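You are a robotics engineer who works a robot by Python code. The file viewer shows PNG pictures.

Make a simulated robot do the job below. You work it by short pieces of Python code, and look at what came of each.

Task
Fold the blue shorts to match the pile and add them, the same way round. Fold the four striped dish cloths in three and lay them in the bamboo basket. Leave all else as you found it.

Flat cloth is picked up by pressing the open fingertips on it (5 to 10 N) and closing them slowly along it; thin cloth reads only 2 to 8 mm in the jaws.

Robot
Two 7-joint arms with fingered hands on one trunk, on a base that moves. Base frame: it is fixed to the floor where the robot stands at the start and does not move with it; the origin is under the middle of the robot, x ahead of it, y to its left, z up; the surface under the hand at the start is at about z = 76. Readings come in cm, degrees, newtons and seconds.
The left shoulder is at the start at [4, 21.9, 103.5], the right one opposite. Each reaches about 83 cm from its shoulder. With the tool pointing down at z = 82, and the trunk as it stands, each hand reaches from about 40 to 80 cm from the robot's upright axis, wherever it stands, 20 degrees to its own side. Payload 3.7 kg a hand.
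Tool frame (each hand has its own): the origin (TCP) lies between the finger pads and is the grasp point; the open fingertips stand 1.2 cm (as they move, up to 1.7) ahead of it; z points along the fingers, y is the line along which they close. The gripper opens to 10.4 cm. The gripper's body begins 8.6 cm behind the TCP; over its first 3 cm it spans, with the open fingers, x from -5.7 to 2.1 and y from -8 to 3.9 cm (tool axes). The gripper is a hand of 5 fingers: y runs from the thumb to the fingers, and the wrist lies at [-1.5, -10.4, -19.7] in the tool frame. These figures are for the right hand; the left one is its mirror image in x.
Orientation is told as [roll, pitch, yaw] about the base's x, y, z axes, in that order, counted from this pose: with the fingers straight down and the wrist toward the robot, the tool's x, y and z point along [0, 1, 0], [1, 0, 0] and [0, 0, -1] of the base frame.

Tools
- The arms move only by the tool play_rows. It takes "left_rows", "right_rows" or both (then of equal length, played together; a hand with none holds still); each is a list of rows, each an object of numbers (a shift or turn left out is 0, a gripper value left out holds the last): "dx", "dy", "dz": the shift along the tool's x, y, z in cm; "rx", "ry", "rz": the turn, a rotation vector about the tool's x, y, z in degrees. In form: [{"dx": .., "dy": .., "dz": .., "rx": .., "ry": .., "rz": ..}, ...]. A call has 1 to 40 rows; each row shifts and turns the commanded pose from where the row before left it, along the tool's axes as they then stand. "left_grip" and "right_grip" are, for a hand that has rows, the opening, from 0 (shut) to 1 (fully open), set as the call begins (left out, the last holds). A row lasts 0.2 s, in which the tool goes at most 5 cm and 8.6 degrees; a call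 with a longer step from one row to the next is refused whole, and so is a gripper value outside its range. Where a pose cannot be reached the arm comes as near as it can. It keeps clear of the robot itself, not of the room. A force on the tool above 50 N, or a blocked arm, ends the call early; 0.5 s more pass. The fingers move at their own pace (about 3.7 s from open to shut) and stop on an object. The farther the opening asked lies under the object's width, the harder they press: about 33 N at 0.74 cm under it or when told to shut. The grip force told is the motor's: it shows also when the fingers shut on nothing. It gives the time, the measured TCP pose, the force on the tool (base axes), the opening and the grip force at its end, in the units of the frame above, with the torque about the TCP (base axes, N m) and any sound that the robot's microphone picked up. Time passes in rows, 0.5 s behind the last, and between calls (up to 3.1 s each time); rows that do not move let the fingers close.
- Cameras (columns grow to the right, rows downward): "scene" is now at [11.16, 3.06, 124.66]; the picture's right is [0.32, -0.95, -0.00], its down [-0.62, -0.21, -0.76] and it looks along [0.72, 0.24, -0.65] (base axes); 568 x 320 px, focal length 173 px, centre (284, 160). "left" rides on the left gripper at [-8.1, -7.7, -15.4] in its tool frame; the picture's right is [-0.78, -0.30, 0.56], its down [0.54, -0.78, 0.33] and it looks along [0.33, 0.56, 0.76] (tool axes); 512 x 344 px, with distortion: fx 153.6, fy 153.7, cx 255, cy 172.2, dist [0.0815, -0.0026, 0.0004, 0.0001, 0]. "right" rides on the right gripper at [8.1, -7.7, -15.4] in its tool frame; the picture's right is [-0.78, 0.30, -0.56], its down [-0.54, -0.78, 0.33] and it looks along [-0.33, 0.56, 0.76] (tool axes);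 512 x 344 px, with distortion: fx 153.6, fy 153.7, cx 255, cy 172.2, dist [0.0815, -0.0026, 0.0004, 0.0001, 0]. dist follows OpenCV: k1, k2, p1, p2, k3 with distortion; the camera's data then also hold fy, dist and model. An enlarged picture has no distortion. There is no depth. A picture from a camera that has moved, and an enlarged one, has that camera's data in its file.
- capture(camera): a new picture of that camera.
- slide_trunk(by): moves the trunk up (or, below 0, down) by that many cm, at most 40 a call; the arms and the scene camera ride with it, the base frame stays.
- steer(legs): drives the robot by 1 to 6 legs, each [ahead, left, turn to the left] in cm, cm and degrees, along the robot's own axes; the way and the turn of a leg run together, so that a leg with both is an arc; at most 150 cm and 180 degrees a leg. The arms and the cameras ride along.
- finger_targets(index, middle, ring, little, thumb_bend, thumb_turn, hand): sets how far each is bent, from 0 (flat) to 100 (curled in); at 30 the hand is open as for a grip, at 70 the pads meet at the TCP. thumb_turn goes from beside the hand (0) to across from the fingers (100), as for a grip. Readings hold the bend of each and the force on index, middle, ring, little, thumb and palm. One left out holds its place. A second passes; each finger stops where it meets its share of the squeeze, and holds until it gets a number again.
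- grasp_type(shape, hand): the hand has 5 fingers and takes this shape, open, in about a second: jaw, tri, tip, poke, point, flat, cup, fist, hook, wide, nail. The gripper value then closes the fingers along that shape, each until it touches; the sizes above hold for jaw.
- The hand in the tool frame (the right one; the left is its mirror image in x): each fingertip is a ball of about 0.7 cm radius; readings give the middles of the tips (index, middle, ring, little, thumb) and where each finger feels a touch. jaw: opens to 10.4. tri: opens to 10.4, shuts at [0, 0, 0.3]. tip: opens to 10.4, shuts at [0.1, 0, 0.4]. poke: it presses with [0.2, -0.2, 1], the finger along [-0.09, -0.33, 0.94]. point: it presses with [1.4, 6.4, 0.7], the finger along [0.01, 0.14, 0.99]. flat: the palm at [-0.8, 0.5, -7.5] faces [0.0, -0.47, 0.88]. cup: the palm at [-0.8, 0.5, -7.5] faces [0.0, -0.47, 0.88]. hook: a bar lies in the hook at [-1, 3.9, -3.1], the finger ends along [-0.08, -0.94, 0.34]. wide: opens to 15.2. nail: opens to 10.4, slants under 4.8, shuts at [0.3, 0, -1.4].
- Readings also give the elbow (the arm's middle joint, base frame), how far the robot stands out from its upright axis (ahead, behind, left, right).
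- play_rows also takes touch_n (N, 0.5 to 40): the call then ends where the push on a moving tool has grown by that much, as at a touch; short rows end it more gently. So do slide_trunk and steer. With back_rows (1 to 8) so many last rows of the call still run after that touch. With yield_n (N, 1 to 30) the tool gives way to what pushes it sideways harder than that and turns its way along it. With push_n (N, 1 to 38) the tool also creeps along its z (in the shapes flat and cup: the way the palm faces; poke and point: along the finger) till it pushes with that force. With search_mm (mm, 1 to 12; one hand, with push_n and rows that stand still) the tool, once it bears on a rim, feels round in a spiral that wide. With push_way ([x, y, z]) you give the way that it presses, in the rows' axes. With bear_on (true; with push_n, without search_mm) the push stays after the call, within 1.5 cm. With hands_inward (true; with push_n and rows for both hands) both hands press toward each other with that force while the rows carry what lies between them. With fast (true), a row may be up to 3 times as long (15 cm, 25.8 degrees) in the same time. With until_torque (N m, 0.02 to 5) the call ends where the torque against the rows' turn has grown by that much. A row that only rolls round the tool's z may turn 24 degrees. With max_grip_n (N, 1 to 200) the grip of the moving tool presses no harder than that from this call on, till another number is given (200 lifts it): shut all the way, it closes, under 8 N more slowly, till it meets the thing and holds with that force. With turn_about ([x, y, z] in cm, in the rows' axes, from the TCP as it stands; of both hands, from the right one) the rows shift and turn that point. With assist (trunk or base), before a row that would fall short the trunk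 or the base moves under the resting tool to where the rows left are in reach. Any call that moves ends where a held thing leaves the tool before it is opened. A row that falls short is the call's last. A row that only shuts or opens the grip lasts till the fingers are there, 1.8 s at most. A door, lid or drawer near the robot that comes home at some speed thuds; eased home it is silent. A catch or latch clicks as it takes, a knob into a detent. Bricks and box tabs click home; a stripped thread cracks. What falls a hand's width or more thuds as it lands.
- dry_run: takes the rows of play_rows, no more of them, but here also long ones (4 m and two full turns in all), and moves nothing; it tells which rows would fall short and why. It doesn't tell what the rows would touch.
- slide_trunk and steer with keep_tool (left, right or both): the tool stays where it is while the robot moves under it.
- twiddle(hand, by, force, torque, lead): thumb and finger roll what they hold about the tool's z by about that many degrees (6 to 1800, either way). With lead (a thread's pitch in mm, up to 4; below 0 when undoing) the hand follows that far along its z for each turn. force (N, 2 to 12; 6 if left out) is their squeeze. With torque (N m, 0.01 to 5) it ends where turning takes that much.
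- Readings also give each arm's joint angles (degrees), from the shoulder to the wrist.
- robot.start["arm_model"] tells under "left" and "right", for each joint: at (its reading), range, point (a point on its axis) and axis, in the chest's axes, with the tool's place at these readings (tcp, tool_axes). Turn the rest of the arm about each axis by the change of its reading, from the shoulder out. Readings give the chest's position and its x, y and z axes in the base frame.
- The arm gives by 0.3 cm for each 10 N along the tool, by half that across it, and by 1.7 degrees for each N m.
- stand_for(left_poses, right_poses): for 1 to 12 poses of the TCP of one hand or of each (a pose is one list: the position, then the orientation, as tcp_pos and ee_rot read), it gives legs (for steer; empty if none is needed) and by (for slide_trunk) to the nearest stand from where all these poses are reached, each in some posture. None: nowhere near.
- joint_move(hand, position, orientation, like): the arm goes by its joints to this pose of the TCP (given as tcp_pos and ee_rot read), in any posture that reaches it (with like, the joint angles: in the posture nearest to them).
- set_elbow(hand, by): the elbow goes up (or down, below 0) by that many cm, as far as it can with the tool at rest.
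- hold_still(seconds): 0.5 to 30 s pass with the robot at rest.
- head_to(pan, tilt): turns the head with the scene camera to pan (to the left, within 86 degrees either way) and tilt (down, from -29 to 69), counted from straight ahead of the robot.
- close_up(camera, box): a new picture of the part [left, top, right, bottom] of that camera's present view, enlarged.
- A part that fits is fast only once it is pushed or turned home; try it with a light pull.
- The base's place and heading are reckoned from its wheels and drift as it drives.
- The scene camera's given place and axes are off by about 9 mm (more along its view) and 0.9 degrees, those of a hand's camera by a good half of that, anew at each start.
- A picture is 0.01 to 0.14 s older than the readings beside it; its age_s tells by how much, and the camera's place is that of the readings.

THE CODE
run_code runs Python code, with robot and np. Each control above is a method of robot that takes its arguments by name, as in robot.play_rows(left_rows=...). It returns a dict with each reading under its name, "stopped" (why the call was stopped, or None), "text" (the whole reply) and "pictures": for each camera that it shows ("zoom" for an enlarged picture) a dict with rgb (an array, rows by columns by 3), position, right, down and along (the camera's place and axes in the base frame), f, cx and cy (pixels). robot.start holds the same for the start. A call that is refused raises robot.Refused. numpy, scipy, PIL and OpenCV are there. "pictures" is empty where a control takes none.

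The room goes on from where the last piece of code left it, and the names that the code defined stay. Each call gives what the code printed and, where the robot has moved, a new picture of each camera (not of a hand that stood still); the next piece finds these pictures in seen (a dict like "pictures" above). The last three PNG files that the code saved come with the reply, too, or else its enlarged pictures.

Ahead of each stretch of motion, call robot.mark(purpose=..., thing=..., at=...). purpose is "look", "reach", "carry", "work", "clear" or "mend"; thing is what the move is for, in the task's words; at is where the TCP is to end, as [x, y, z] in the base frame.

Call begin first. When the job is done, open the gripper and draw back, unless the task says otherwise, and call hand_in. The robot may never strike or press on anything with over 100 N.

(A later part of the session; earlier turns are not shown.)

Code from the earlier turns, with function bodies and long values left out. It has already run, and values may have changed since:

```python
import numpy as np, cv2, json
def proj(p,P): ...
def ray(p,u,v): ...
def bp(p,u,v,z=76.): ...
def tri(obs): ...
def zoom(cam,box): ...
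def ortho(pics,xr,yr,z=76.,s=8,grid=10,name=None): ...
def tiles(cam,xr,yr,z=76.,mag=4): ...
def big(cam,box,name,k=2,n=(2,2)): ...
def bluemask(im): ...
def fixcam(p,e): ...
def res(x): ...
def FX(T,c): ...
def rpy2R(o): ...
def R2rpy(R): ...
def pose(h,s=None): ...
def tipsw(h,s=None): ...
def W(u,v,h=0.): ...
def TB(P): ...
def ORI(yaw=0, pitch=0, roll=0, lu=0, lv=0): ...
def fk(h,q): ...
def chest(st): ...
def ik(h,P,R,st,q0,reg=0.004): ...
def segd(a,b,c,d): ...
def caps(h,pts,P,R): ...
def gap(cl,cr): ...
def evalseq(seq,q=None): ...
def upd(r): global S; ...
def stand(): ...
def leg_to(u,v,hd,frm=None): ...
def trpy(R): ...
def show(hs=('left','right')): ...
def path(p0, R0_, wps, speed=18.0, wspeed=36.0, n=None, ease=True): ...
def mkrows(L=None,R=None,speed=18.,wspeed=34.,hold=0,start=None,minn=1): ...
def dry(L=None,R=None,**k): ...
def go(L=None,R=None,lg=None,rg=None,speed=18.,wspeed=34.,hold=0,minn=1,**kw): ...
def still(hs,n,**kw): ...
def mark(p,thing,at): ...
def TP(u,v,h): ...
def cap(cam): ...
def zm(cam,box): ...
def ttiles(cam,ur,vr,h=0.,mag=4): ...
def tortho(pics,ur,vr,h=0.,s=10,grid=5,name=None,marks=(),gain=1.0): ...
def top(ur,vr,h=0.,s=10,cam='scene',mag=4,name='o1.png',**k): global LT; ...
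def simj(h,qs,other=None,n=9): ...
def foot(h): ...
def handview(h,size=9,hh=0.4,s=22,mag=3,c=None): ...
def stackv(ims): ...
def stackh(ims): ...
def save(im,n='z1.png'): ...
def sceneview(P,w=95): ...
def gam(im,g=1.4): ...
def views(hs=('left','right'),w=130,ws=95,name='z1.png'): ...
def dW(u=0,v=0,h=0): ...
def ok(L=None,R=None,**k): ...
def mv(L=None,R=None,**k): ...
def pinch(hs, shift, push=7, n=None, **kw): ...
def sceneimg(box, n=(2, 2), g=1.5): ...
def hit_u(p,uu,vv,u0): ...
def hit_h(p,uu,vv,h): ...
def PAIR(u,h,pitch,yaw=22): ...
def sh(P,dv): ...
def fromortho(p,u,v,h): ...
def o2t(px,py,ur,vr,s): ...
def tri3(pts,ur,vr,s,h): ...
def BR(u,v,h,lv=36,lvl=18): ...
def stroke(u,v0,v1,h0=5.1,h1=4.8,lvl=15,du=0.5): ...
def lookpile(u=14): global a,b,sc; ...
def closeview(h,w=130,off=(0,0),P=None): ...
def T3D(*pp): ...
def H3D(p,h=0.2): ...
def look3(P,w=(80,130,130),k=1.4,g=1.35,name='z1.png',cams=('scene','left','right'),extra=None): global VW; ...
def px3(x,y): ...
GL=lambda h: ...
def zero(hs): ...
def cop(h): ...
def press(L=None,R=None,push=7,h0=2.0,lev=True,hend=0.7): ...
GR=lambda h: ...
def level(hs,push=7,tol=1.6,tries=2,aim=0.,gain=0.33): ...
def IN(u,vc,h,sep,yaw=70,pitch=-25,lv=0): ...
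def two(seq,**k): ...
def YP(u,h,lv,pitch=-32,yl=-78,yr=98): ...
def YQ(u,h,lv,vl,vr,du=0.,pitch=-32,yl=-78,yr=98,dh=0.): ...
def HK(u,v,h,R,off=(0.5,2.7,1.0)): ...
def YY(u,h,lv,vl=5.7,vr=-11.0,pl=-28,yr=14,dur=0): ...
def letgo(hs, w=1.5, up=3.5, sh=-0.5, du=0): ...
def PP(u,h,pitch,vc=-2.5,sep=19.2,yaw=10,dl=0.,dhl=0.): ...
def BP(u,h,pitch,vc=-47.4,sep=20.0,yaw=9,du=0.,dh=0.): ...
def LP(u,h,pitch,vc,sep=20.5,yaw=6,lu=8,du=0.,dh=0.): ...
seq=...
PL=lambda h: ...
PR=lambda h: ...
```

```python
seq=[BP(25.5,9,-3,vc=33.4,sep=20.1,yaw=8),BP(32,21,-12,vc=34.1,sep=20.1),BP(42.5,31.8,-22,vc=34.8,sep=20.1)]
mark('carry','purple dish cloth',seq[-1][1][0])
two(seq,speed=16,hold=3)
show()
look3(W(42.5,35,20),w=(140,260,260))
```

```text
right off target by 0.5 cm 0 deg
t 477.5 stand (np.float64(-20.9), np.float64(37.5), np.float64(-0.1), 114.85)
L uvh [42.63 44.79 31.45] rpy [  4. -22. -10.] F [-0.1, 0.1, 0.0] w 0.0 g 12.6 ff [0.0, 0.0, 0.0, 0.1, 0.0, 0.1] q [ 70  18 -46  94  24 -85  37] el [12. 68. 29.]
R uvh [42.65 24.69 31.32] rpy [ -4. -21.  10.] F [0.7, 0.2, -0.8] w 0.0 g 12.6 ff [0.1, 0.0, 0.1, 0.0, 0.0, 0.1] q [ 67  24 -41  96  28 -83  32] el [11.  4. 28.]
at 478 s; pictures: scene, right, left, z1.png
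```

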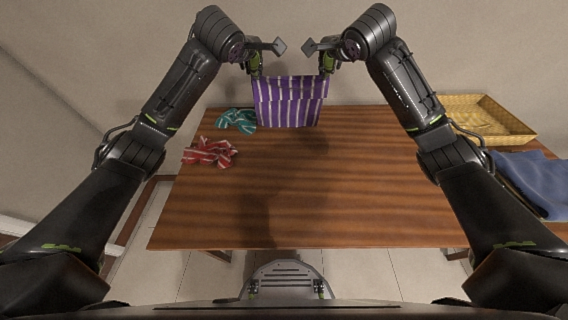

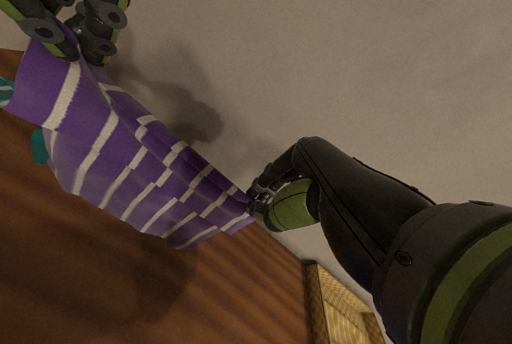

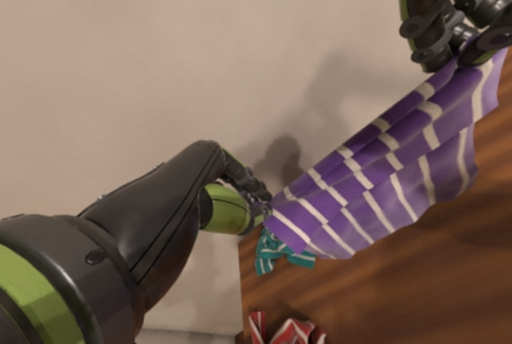

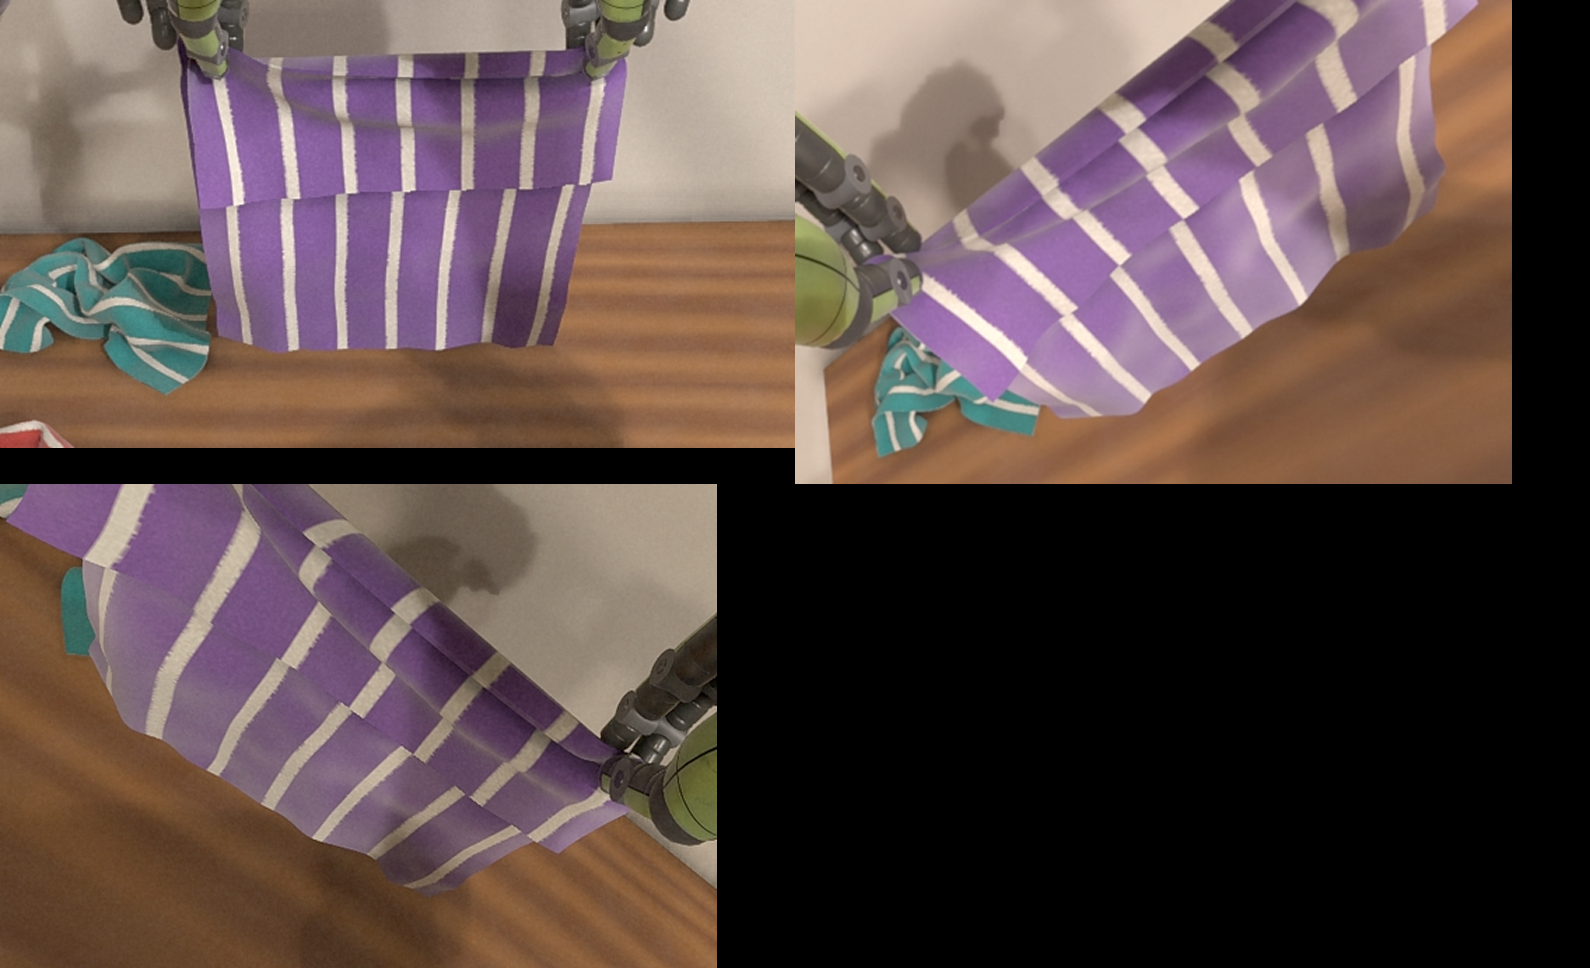

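```python
for n,pp in [('A st1',[(237,205),(1022,364),(105,562)]),('A st4',[(408,191),(1191,212),(360,712)]),('A st7',[(591,183),(1437,42),(536,842)]),('hem st2',[(291,350),(1145,398),(155,736)]),('hem st4',[(392,349),(1246,335),(270,807)]),('hem st7',[(534,345),(1411,226),(412,886)]),('top st4',[(404,56),(1112,103),(428,594)]),('2nd ridge st4',[(404,80),(1133,140),(398,620)])]:
    print(n,end=' ');T3D(*pp)
look3(pose('right')[0]+[0,1.5,-0.5],w=(50,70,90),extra=[sceneview(pose('left')[0]+[0,-1.5,-0.5],50)])
```

```text
A st1 [40.86 44.49 22.64] [0.11 0.27 0.24]
A st4 [42.23 34.24 22.52] [0.18 0.22 0.22]
A st7 [42.   23.57 22.82] [0.13 0.31 0.18]
hem st2 [42.15 42.26  9.99] [0.12 0.27 0.25]
hem st4 [42.29 35.24  9.82] [0.04 0.25 0.25]
hem st7 [42.85 25.15  9.51] [0.04 0.32 0.35]
top st4 [41.65 34.63 31.04] [0.22 0.22 0.25]
2nd ridge st4 [40.81 34.79 30.02] [0.1  0.28 0.23]
at 478 s; pictures: z1.png
```

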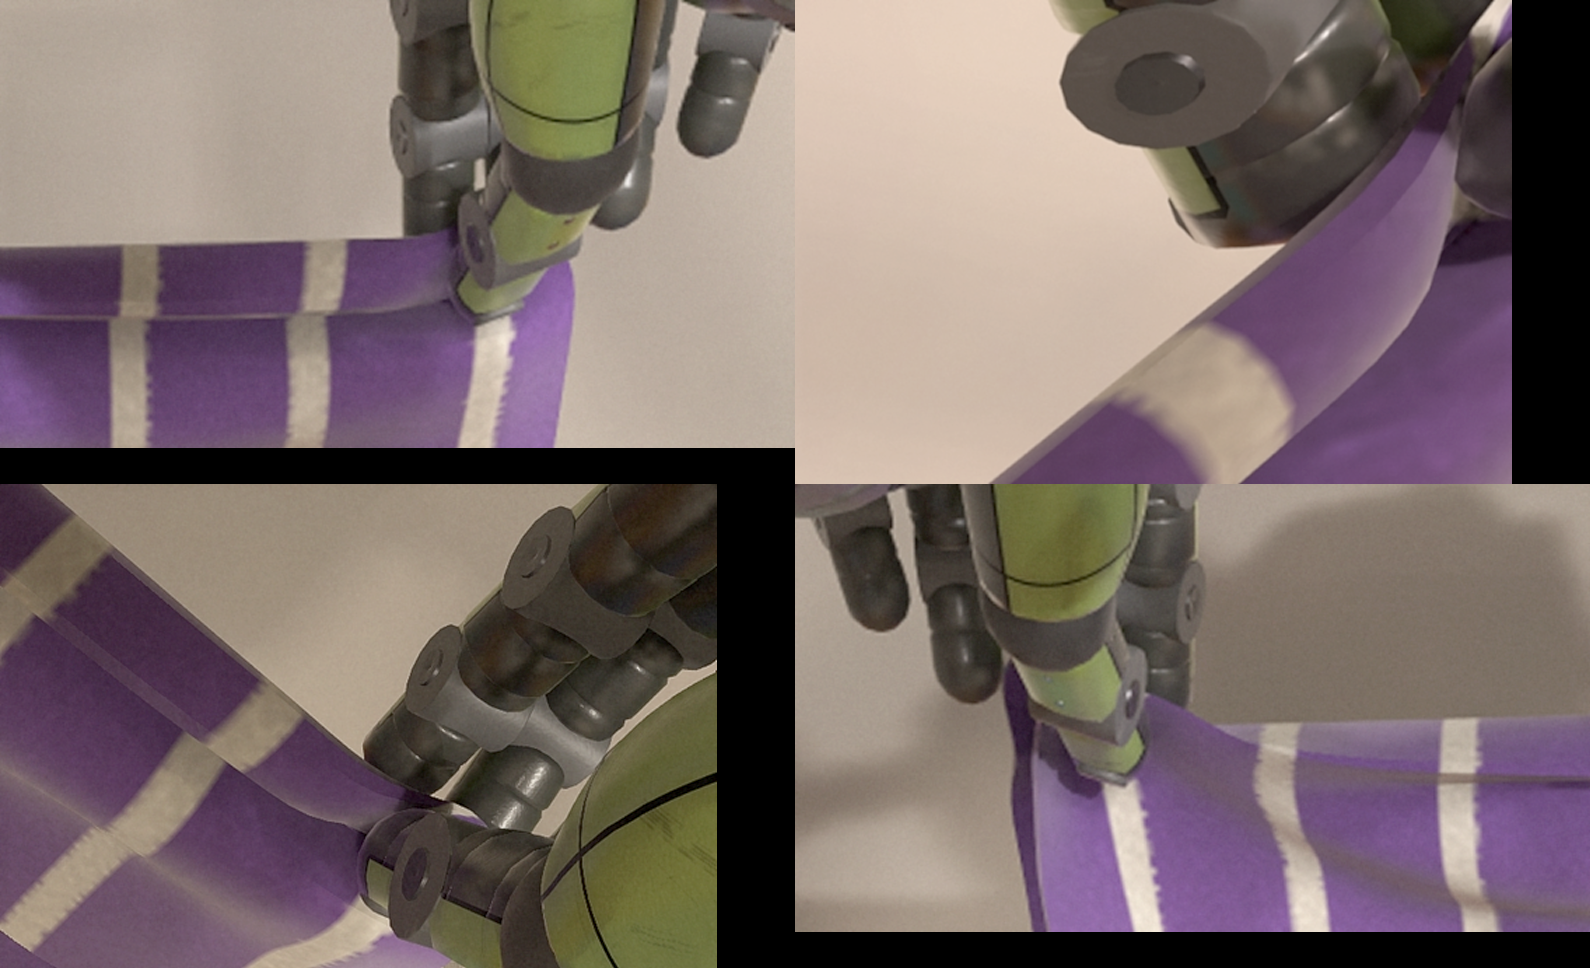

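```python
mark('carry','purple dish cloth',W(42.5,-57,31.5))
r=upd(robot.steer(legs=[leg_to(-21.1,-44.0,0)]))
show()
top((30,72),(-76,-20),1.5,16,mag=4,name='o2.png')
look3(W(55,-47,2),w=(100,200,200))
```

```text
t 482.7 stand (np.float64(-20.6), np.float64(-45.4), np.float64(-0.6), 114.85)
L uvh [ 42.57 -38.52  31.46] rpy [  4. -22. -10.] F [0.0, -0.3, -0.2] w 0.0 g 11.3 ff [0.0, 0.0, 0.0, 0.1, 0.0, 0.0] q [ 70  18 -46  94  24 -85  37] el [ 12. -15.  29.]
R uvh [ 42.45 -58.6   31.31] rpy [ -4. -21.  10.] F [0.8, 0.0, -0.8] w 0.0 g 11.5 ff [0.0, 0.0, 0.1, 0.0, 0.0, 0.0] q [ 67  24 -41  96  28 -83  32] el [ 10. -79.  28.]
at 483 s; pictures: scene, right, left, o2.png, z1.png
```

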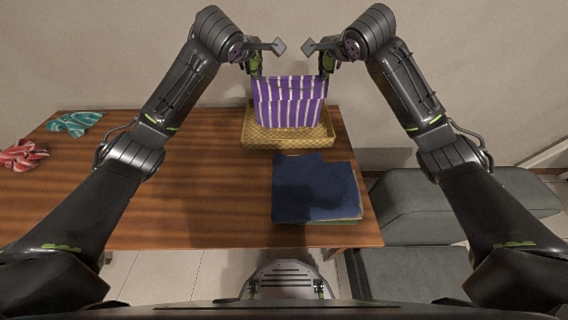

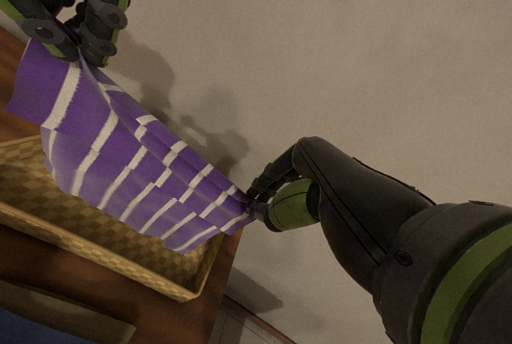

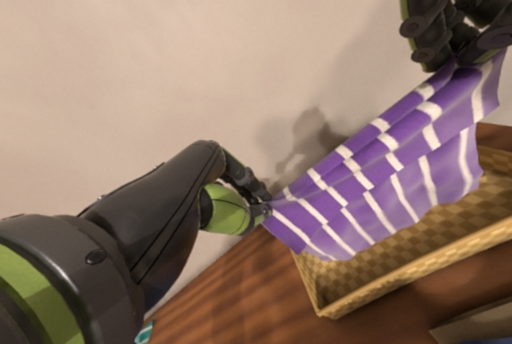

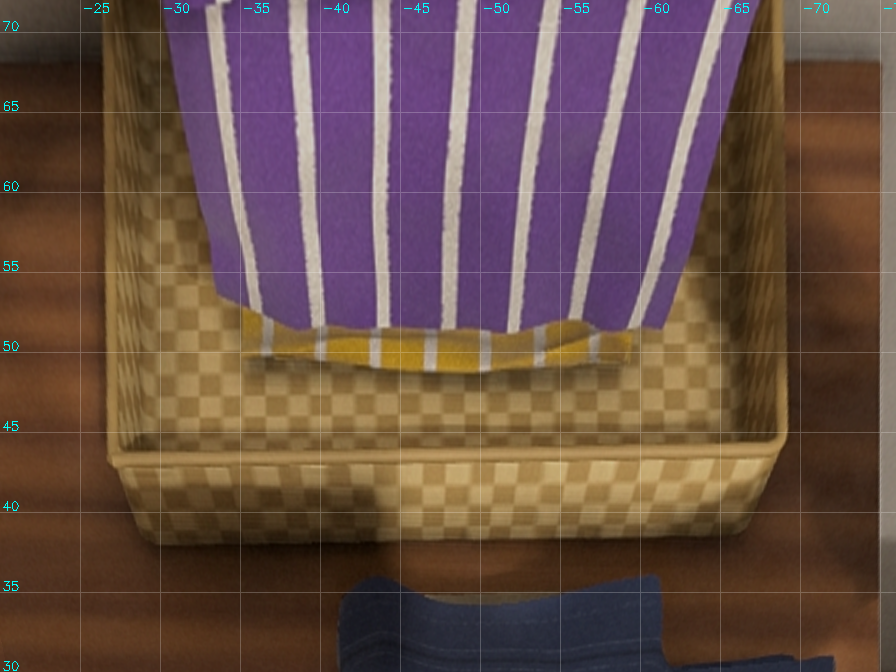

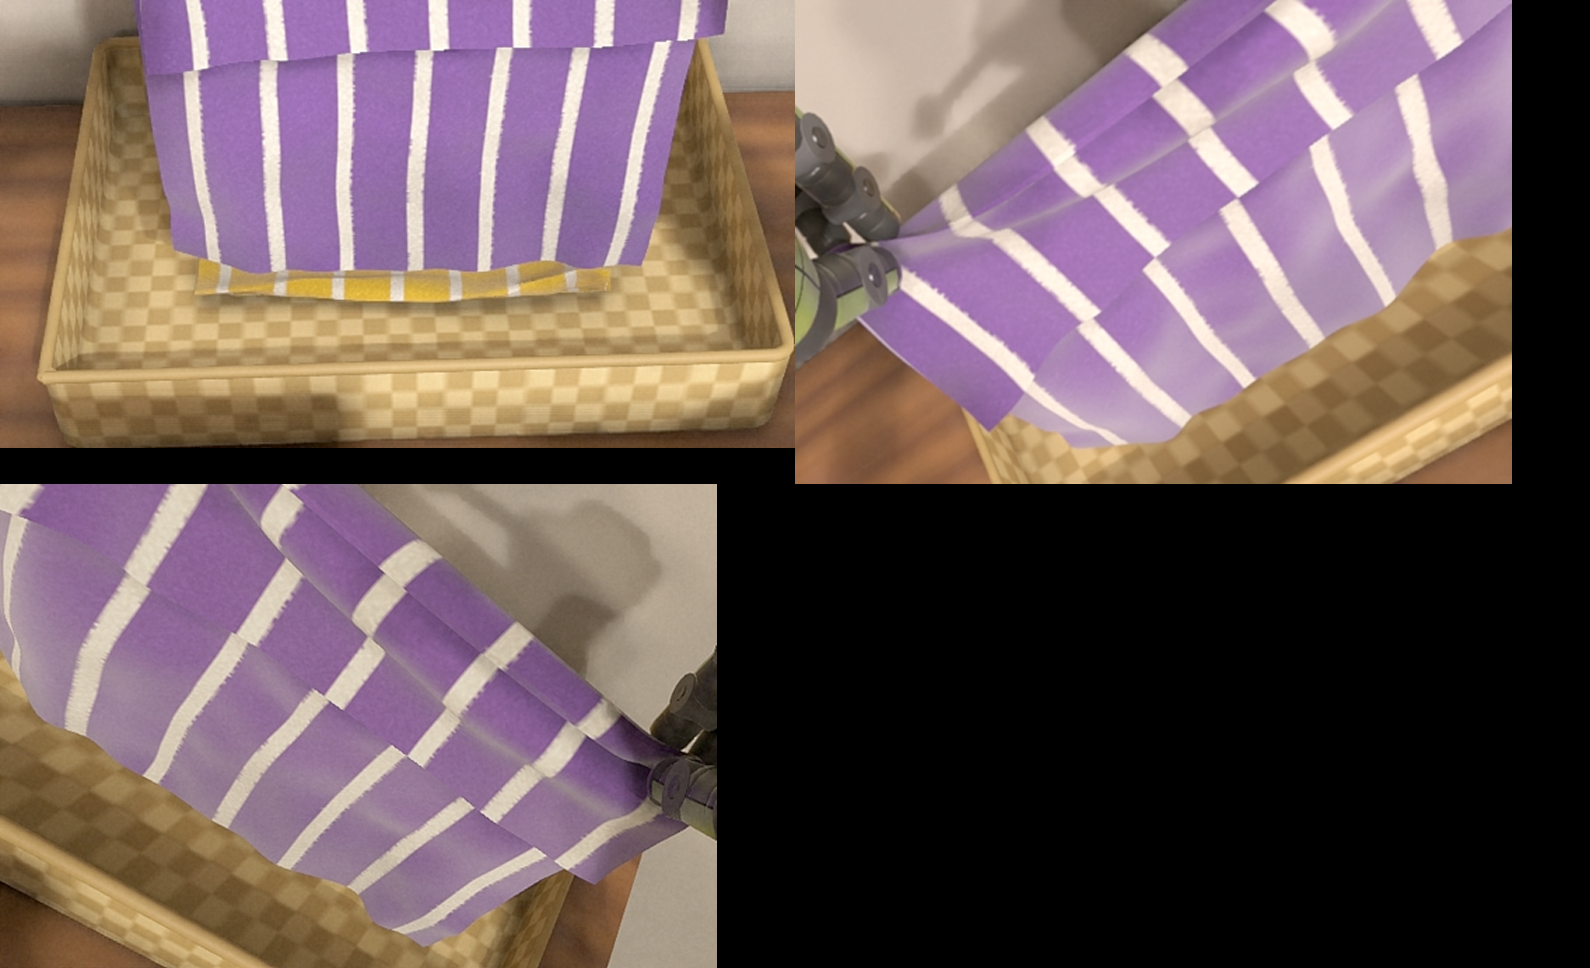

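```python
k=dict(vc=-47.3,sep=20.2,dh=0.4)
seq=[BP(47,27,-25,**k),BP(49.4,24.0,-27,**k),BP(52.2,22.2,-29,**k),BP(56.4,17.8,-33,**k),BP(60.0,13.6,-34,**k)]
mark('work','purple dish cloth: fold it into the bamboo basket',W(50.5,-57.4,4.2))
two(seq,speed=11,hold=2)
show()
top((34,72),(-70,-25),2.0,20,mag=5,name='o2.png')
look3(W(56,-47.4,4),w=(100,280,280))
```

```text
t 486.7 stand (np.float64(-20.6), np.float64(-45.4), np.float64(-0.6), 114.87)
L uvh [ 60.05 -37.06  13.47] rpy [  6. -33. -11.] F [-0.1, -0.6, -0.4] w 0.0 g 11.6 ff [0.1, 0.0, 0.0, 0.0, 0.0, 0.1] q [ 66   2 -48  32   2 -24  39] el [ 13. -24.  27.]
R uvh [ 60.04 -57.31  13.77] rpy [ -6. -33.  11.] F [1.2, 0.6, -0.9] w 0.0 g 12.0 ff [0.1, 0.0, 0.0, 0.0, 0.1, 0.0] q [ 65   5 -46  34   9 -23  30] el [ 12. -69.  26.]
at 487 s; pictures: scene, right, left, o2.png, z1.png
```

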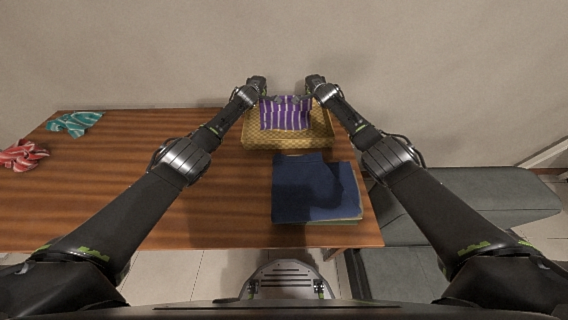

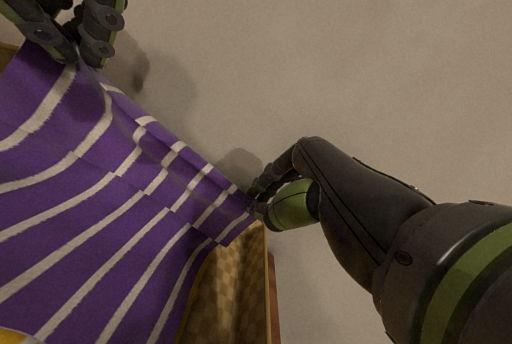

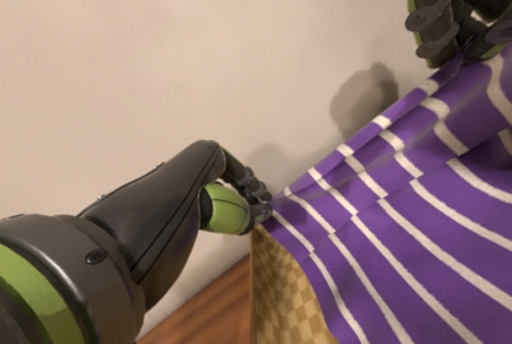

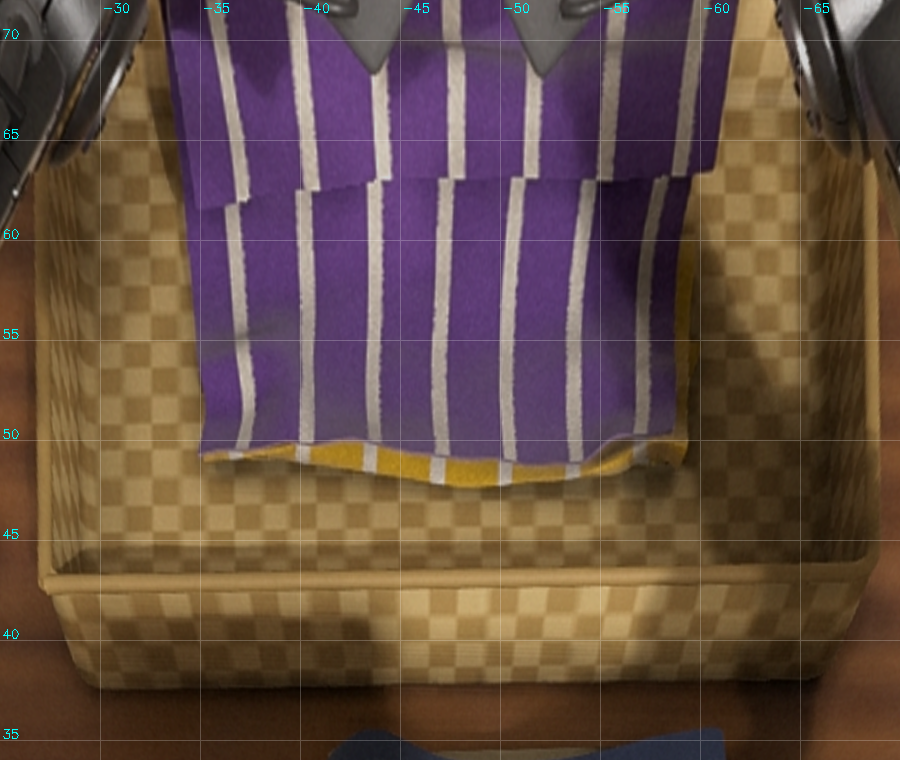

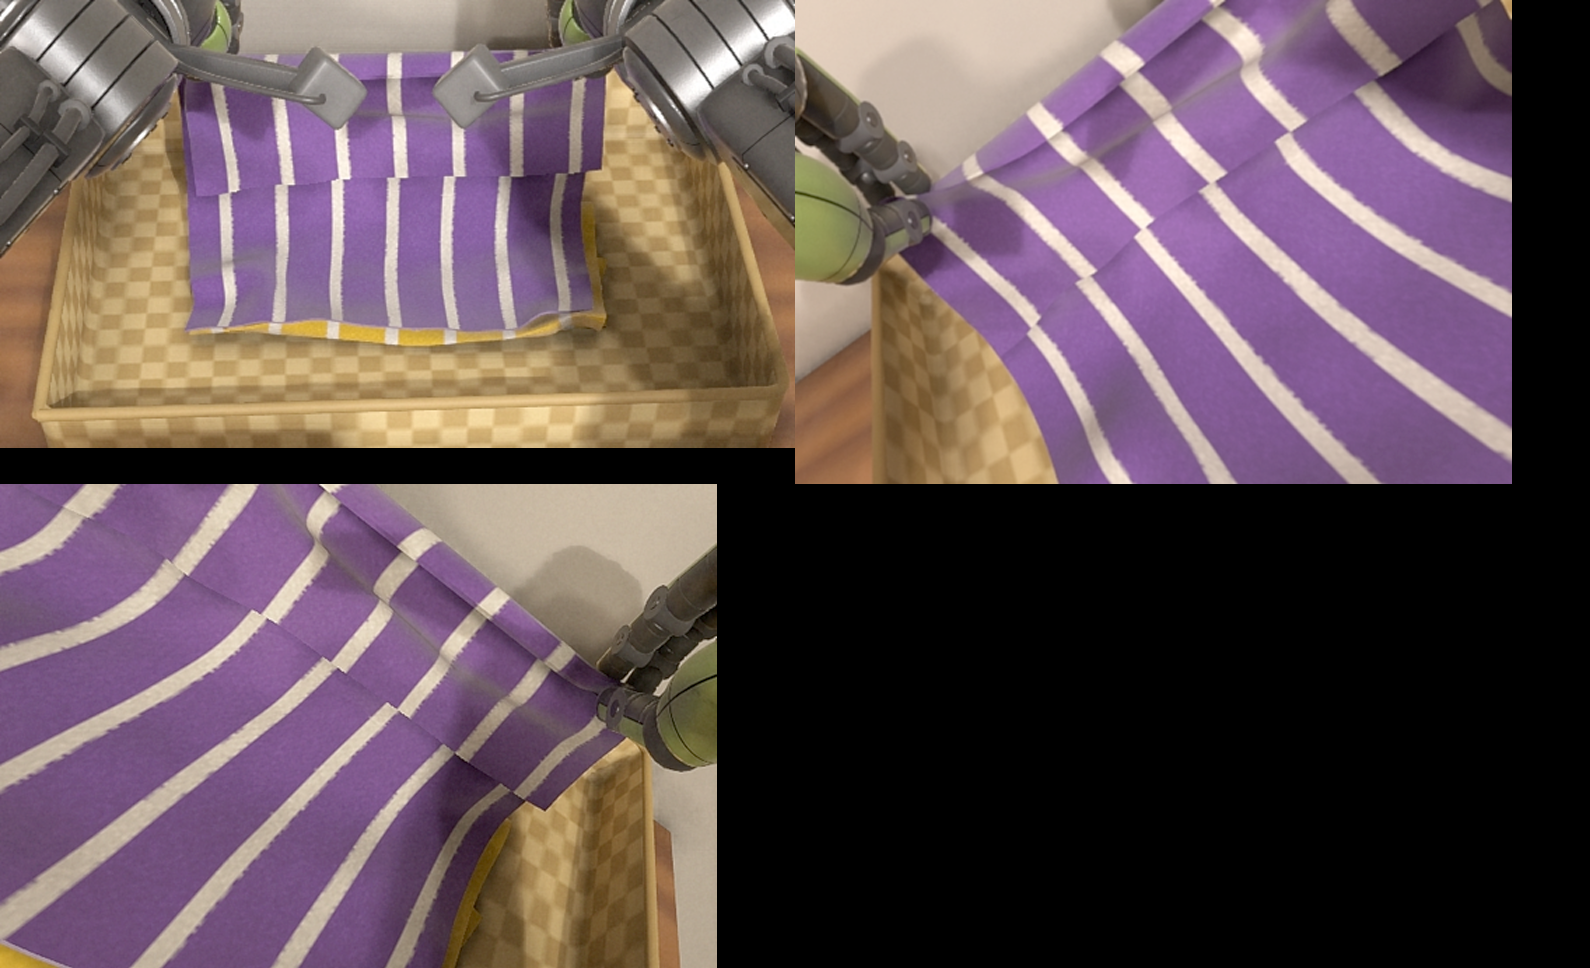

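```python
k=dict(vc=-47.1,sep=20.2)
seq=[BP(59.6,11.4,-34,dh=0.4,**k),BP(56.7,10.7,-33,dh=0.3,**k),BP(53.2,8.9,-31,dh=0.2,du=-0.2,**k),BP(50.7,6.5,-29,du=-0.3,**k),BP(49.2,4.8,-28,du=-0.3,**k)]
two(seq,speed=8,hold=1)
show()
top((34,72),(-70,-25),3.0,20,mag=5,name='o2.png')
look3(W(53,-47.4,3),w=(100,280,280))
```

```text
t 490.2 stand (np.float64(-20.6), np.float64(-45.4), np.float64(-0.6), 114.92)
L uvh [ 49.37 -37.01   4.74] rpy [  5. -28. -10.] F [-0.2, -0.3, -0.1] w 0.0 g 12.2 ff [0.0, 0.1, 0.1, 0.0, 0.0, 0.0] q [ 46  13 -49  67  -5 -41  47] el [  6. -18.  18.]
R uvh [ 48.98 -57.15   4.83] rpy [ -5. -28.  10.] F [1.3, 0.2, -0.9] w 0.0 g 12.4 ff [0.0, 0.0, 0.0, 0.0, 0.0, 0.1] q [ 43  16 -44  69  -2 -38  40] el [  5. -75.  17.]
at 490 s; pictures: scene, right, left, o2.png, z1.png
```

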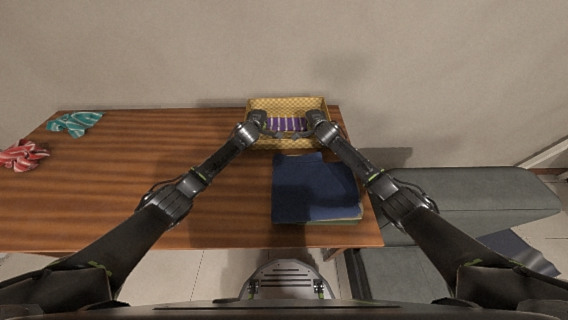

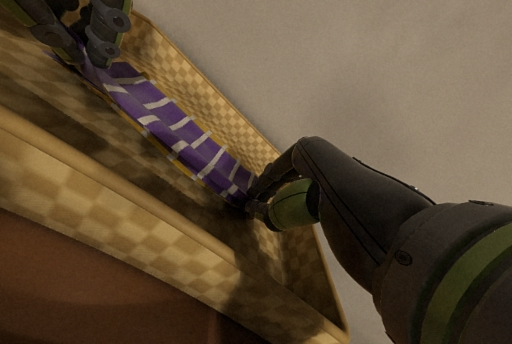

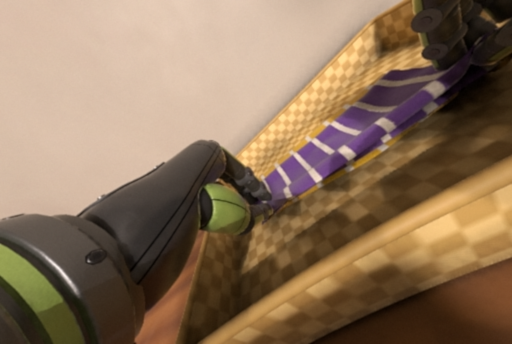

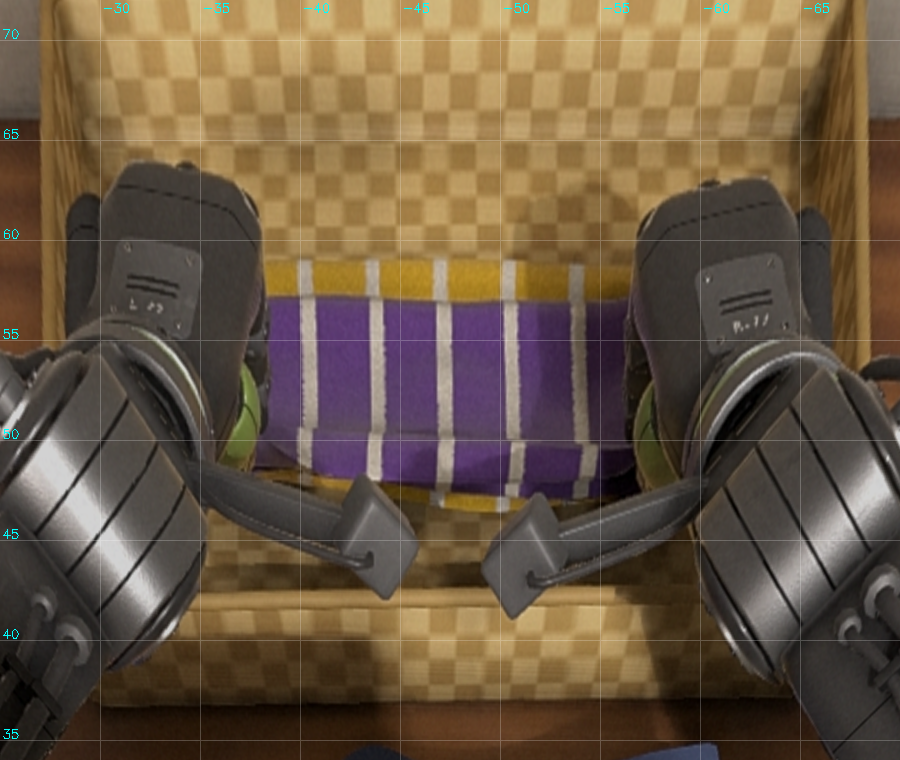

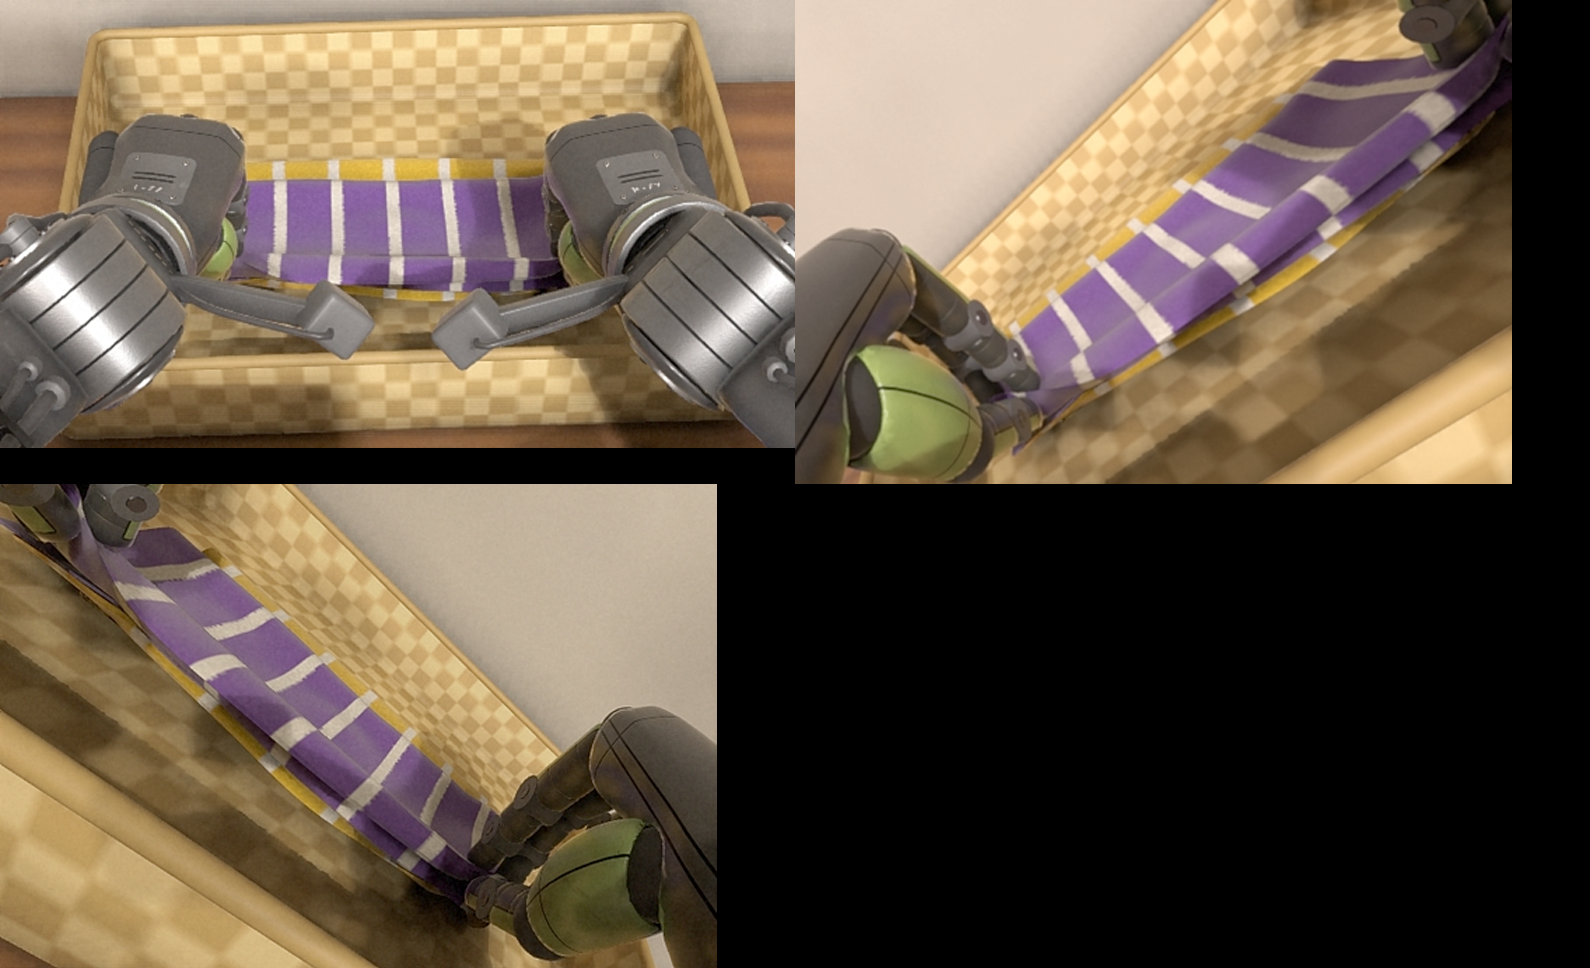

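```python
mark('clear','purple dish cloth',W(38,-62.5,22))
letgo(('left','right'),w=1.7,sh=-0.3,up=4.5,du=-2.5)
look3(W(53,-47.4,3),w=(100,280,280),name='o1.png')
show()
```

```text
t 493.5 stand (np.float64(-20.6), np.float64(-45.4), np.float64(-0.6), 114.84)
L uvh [ 46.62 -36.99   9.08] rpy [  5. -28. -10.] F [-0.1, 0.3, -0.3] w 1.88 g 0.1 ff [0.0, 0.1, 0.0, 0.1, 0.0, 0.1] q [ 45  18 -49  81  -2 -51  46] el [  6. -15.  18.]
R uvh [ 46.34 -57.16   9.24] rpy [ -5. -28.  10.] F [1.2, -0.6, -0.8] w 1.79 g 0.0 ff [0.0, 0.0, 0.0, 0.0, 0.0, 0.1] q [ 42  20 -43  83   1 -49  38] el [  4. -77.  17.]
at 494 s; pictures: scene, right, left, o1.png
```

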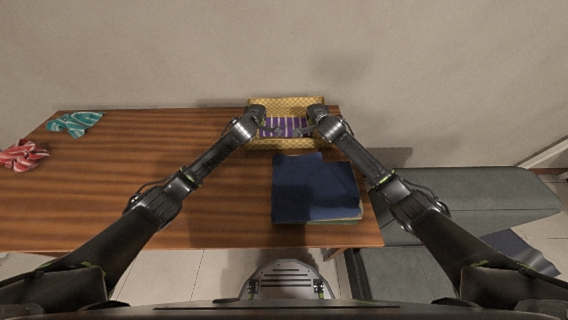

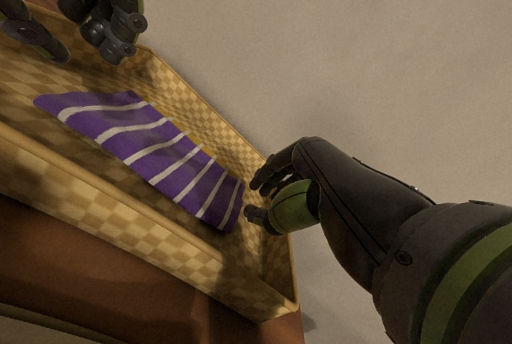

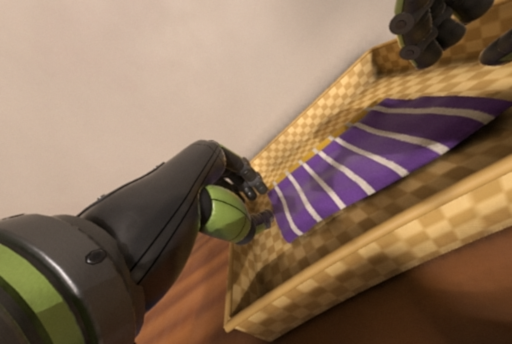

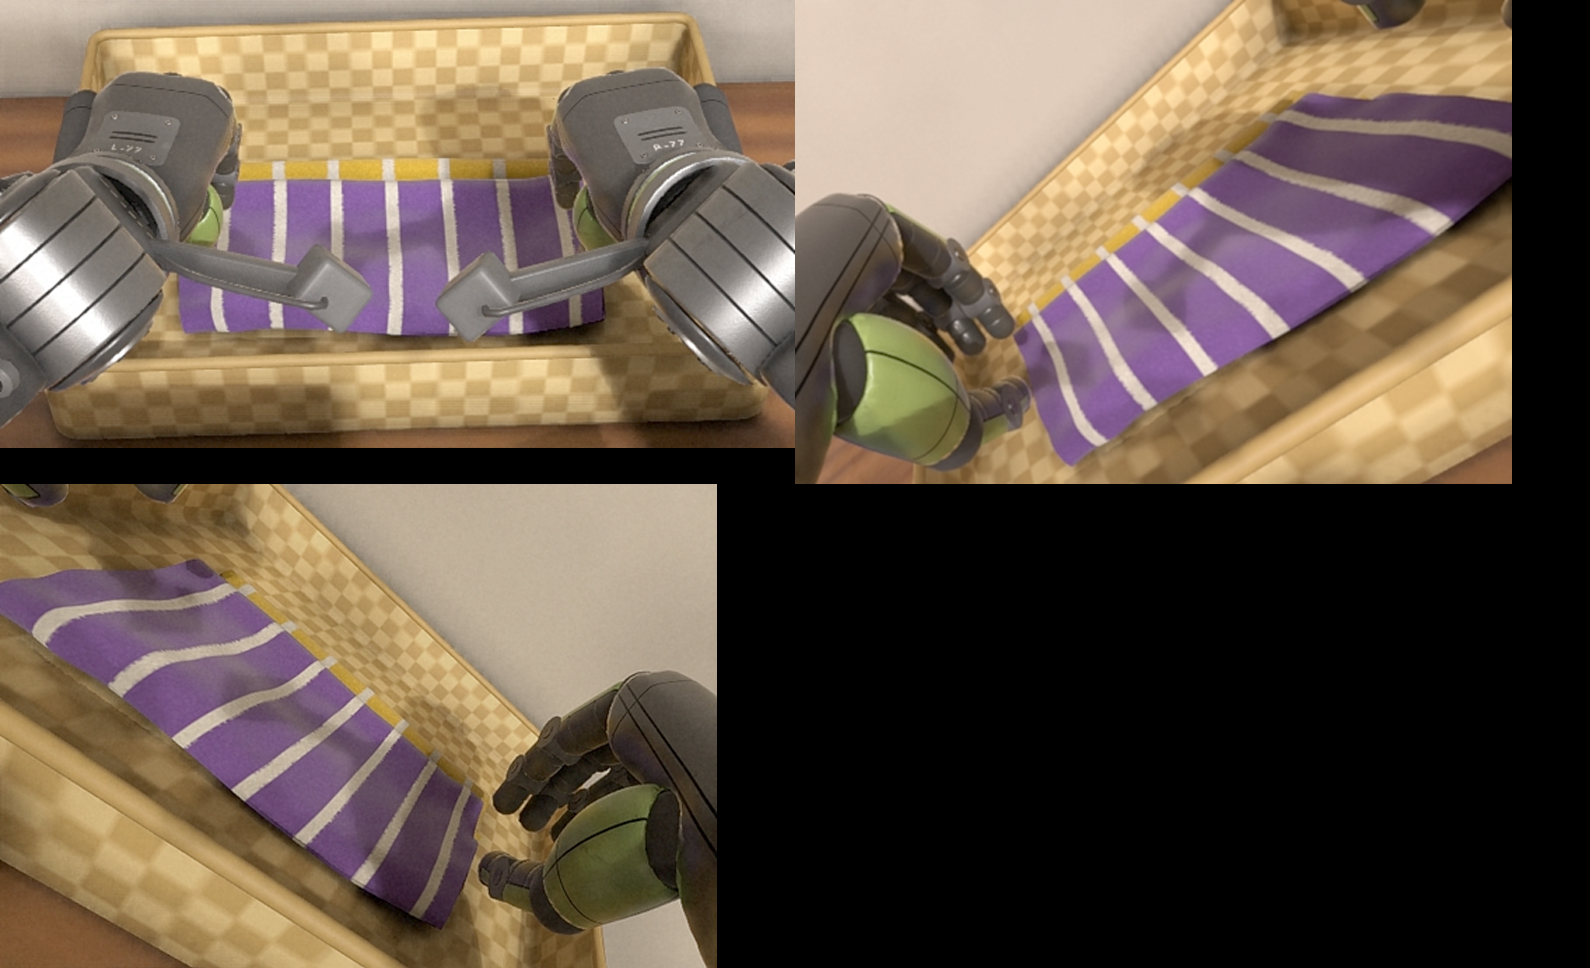

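```python
seq=[BP(44,14.5,-24,sep=23,yaw=11),BP(39,20,-14,vc=-46.5,sep=36,yaw=18)]
two(seq,speed=18)
top((34,72),(-70,-25),2.2,20,mag=5,name='o2.png')
look3(W(52,-47.4,2),w=(90,190,190))
```

```text
at 496 s; pictures: scene, right, left, o2.png, z1.png
```

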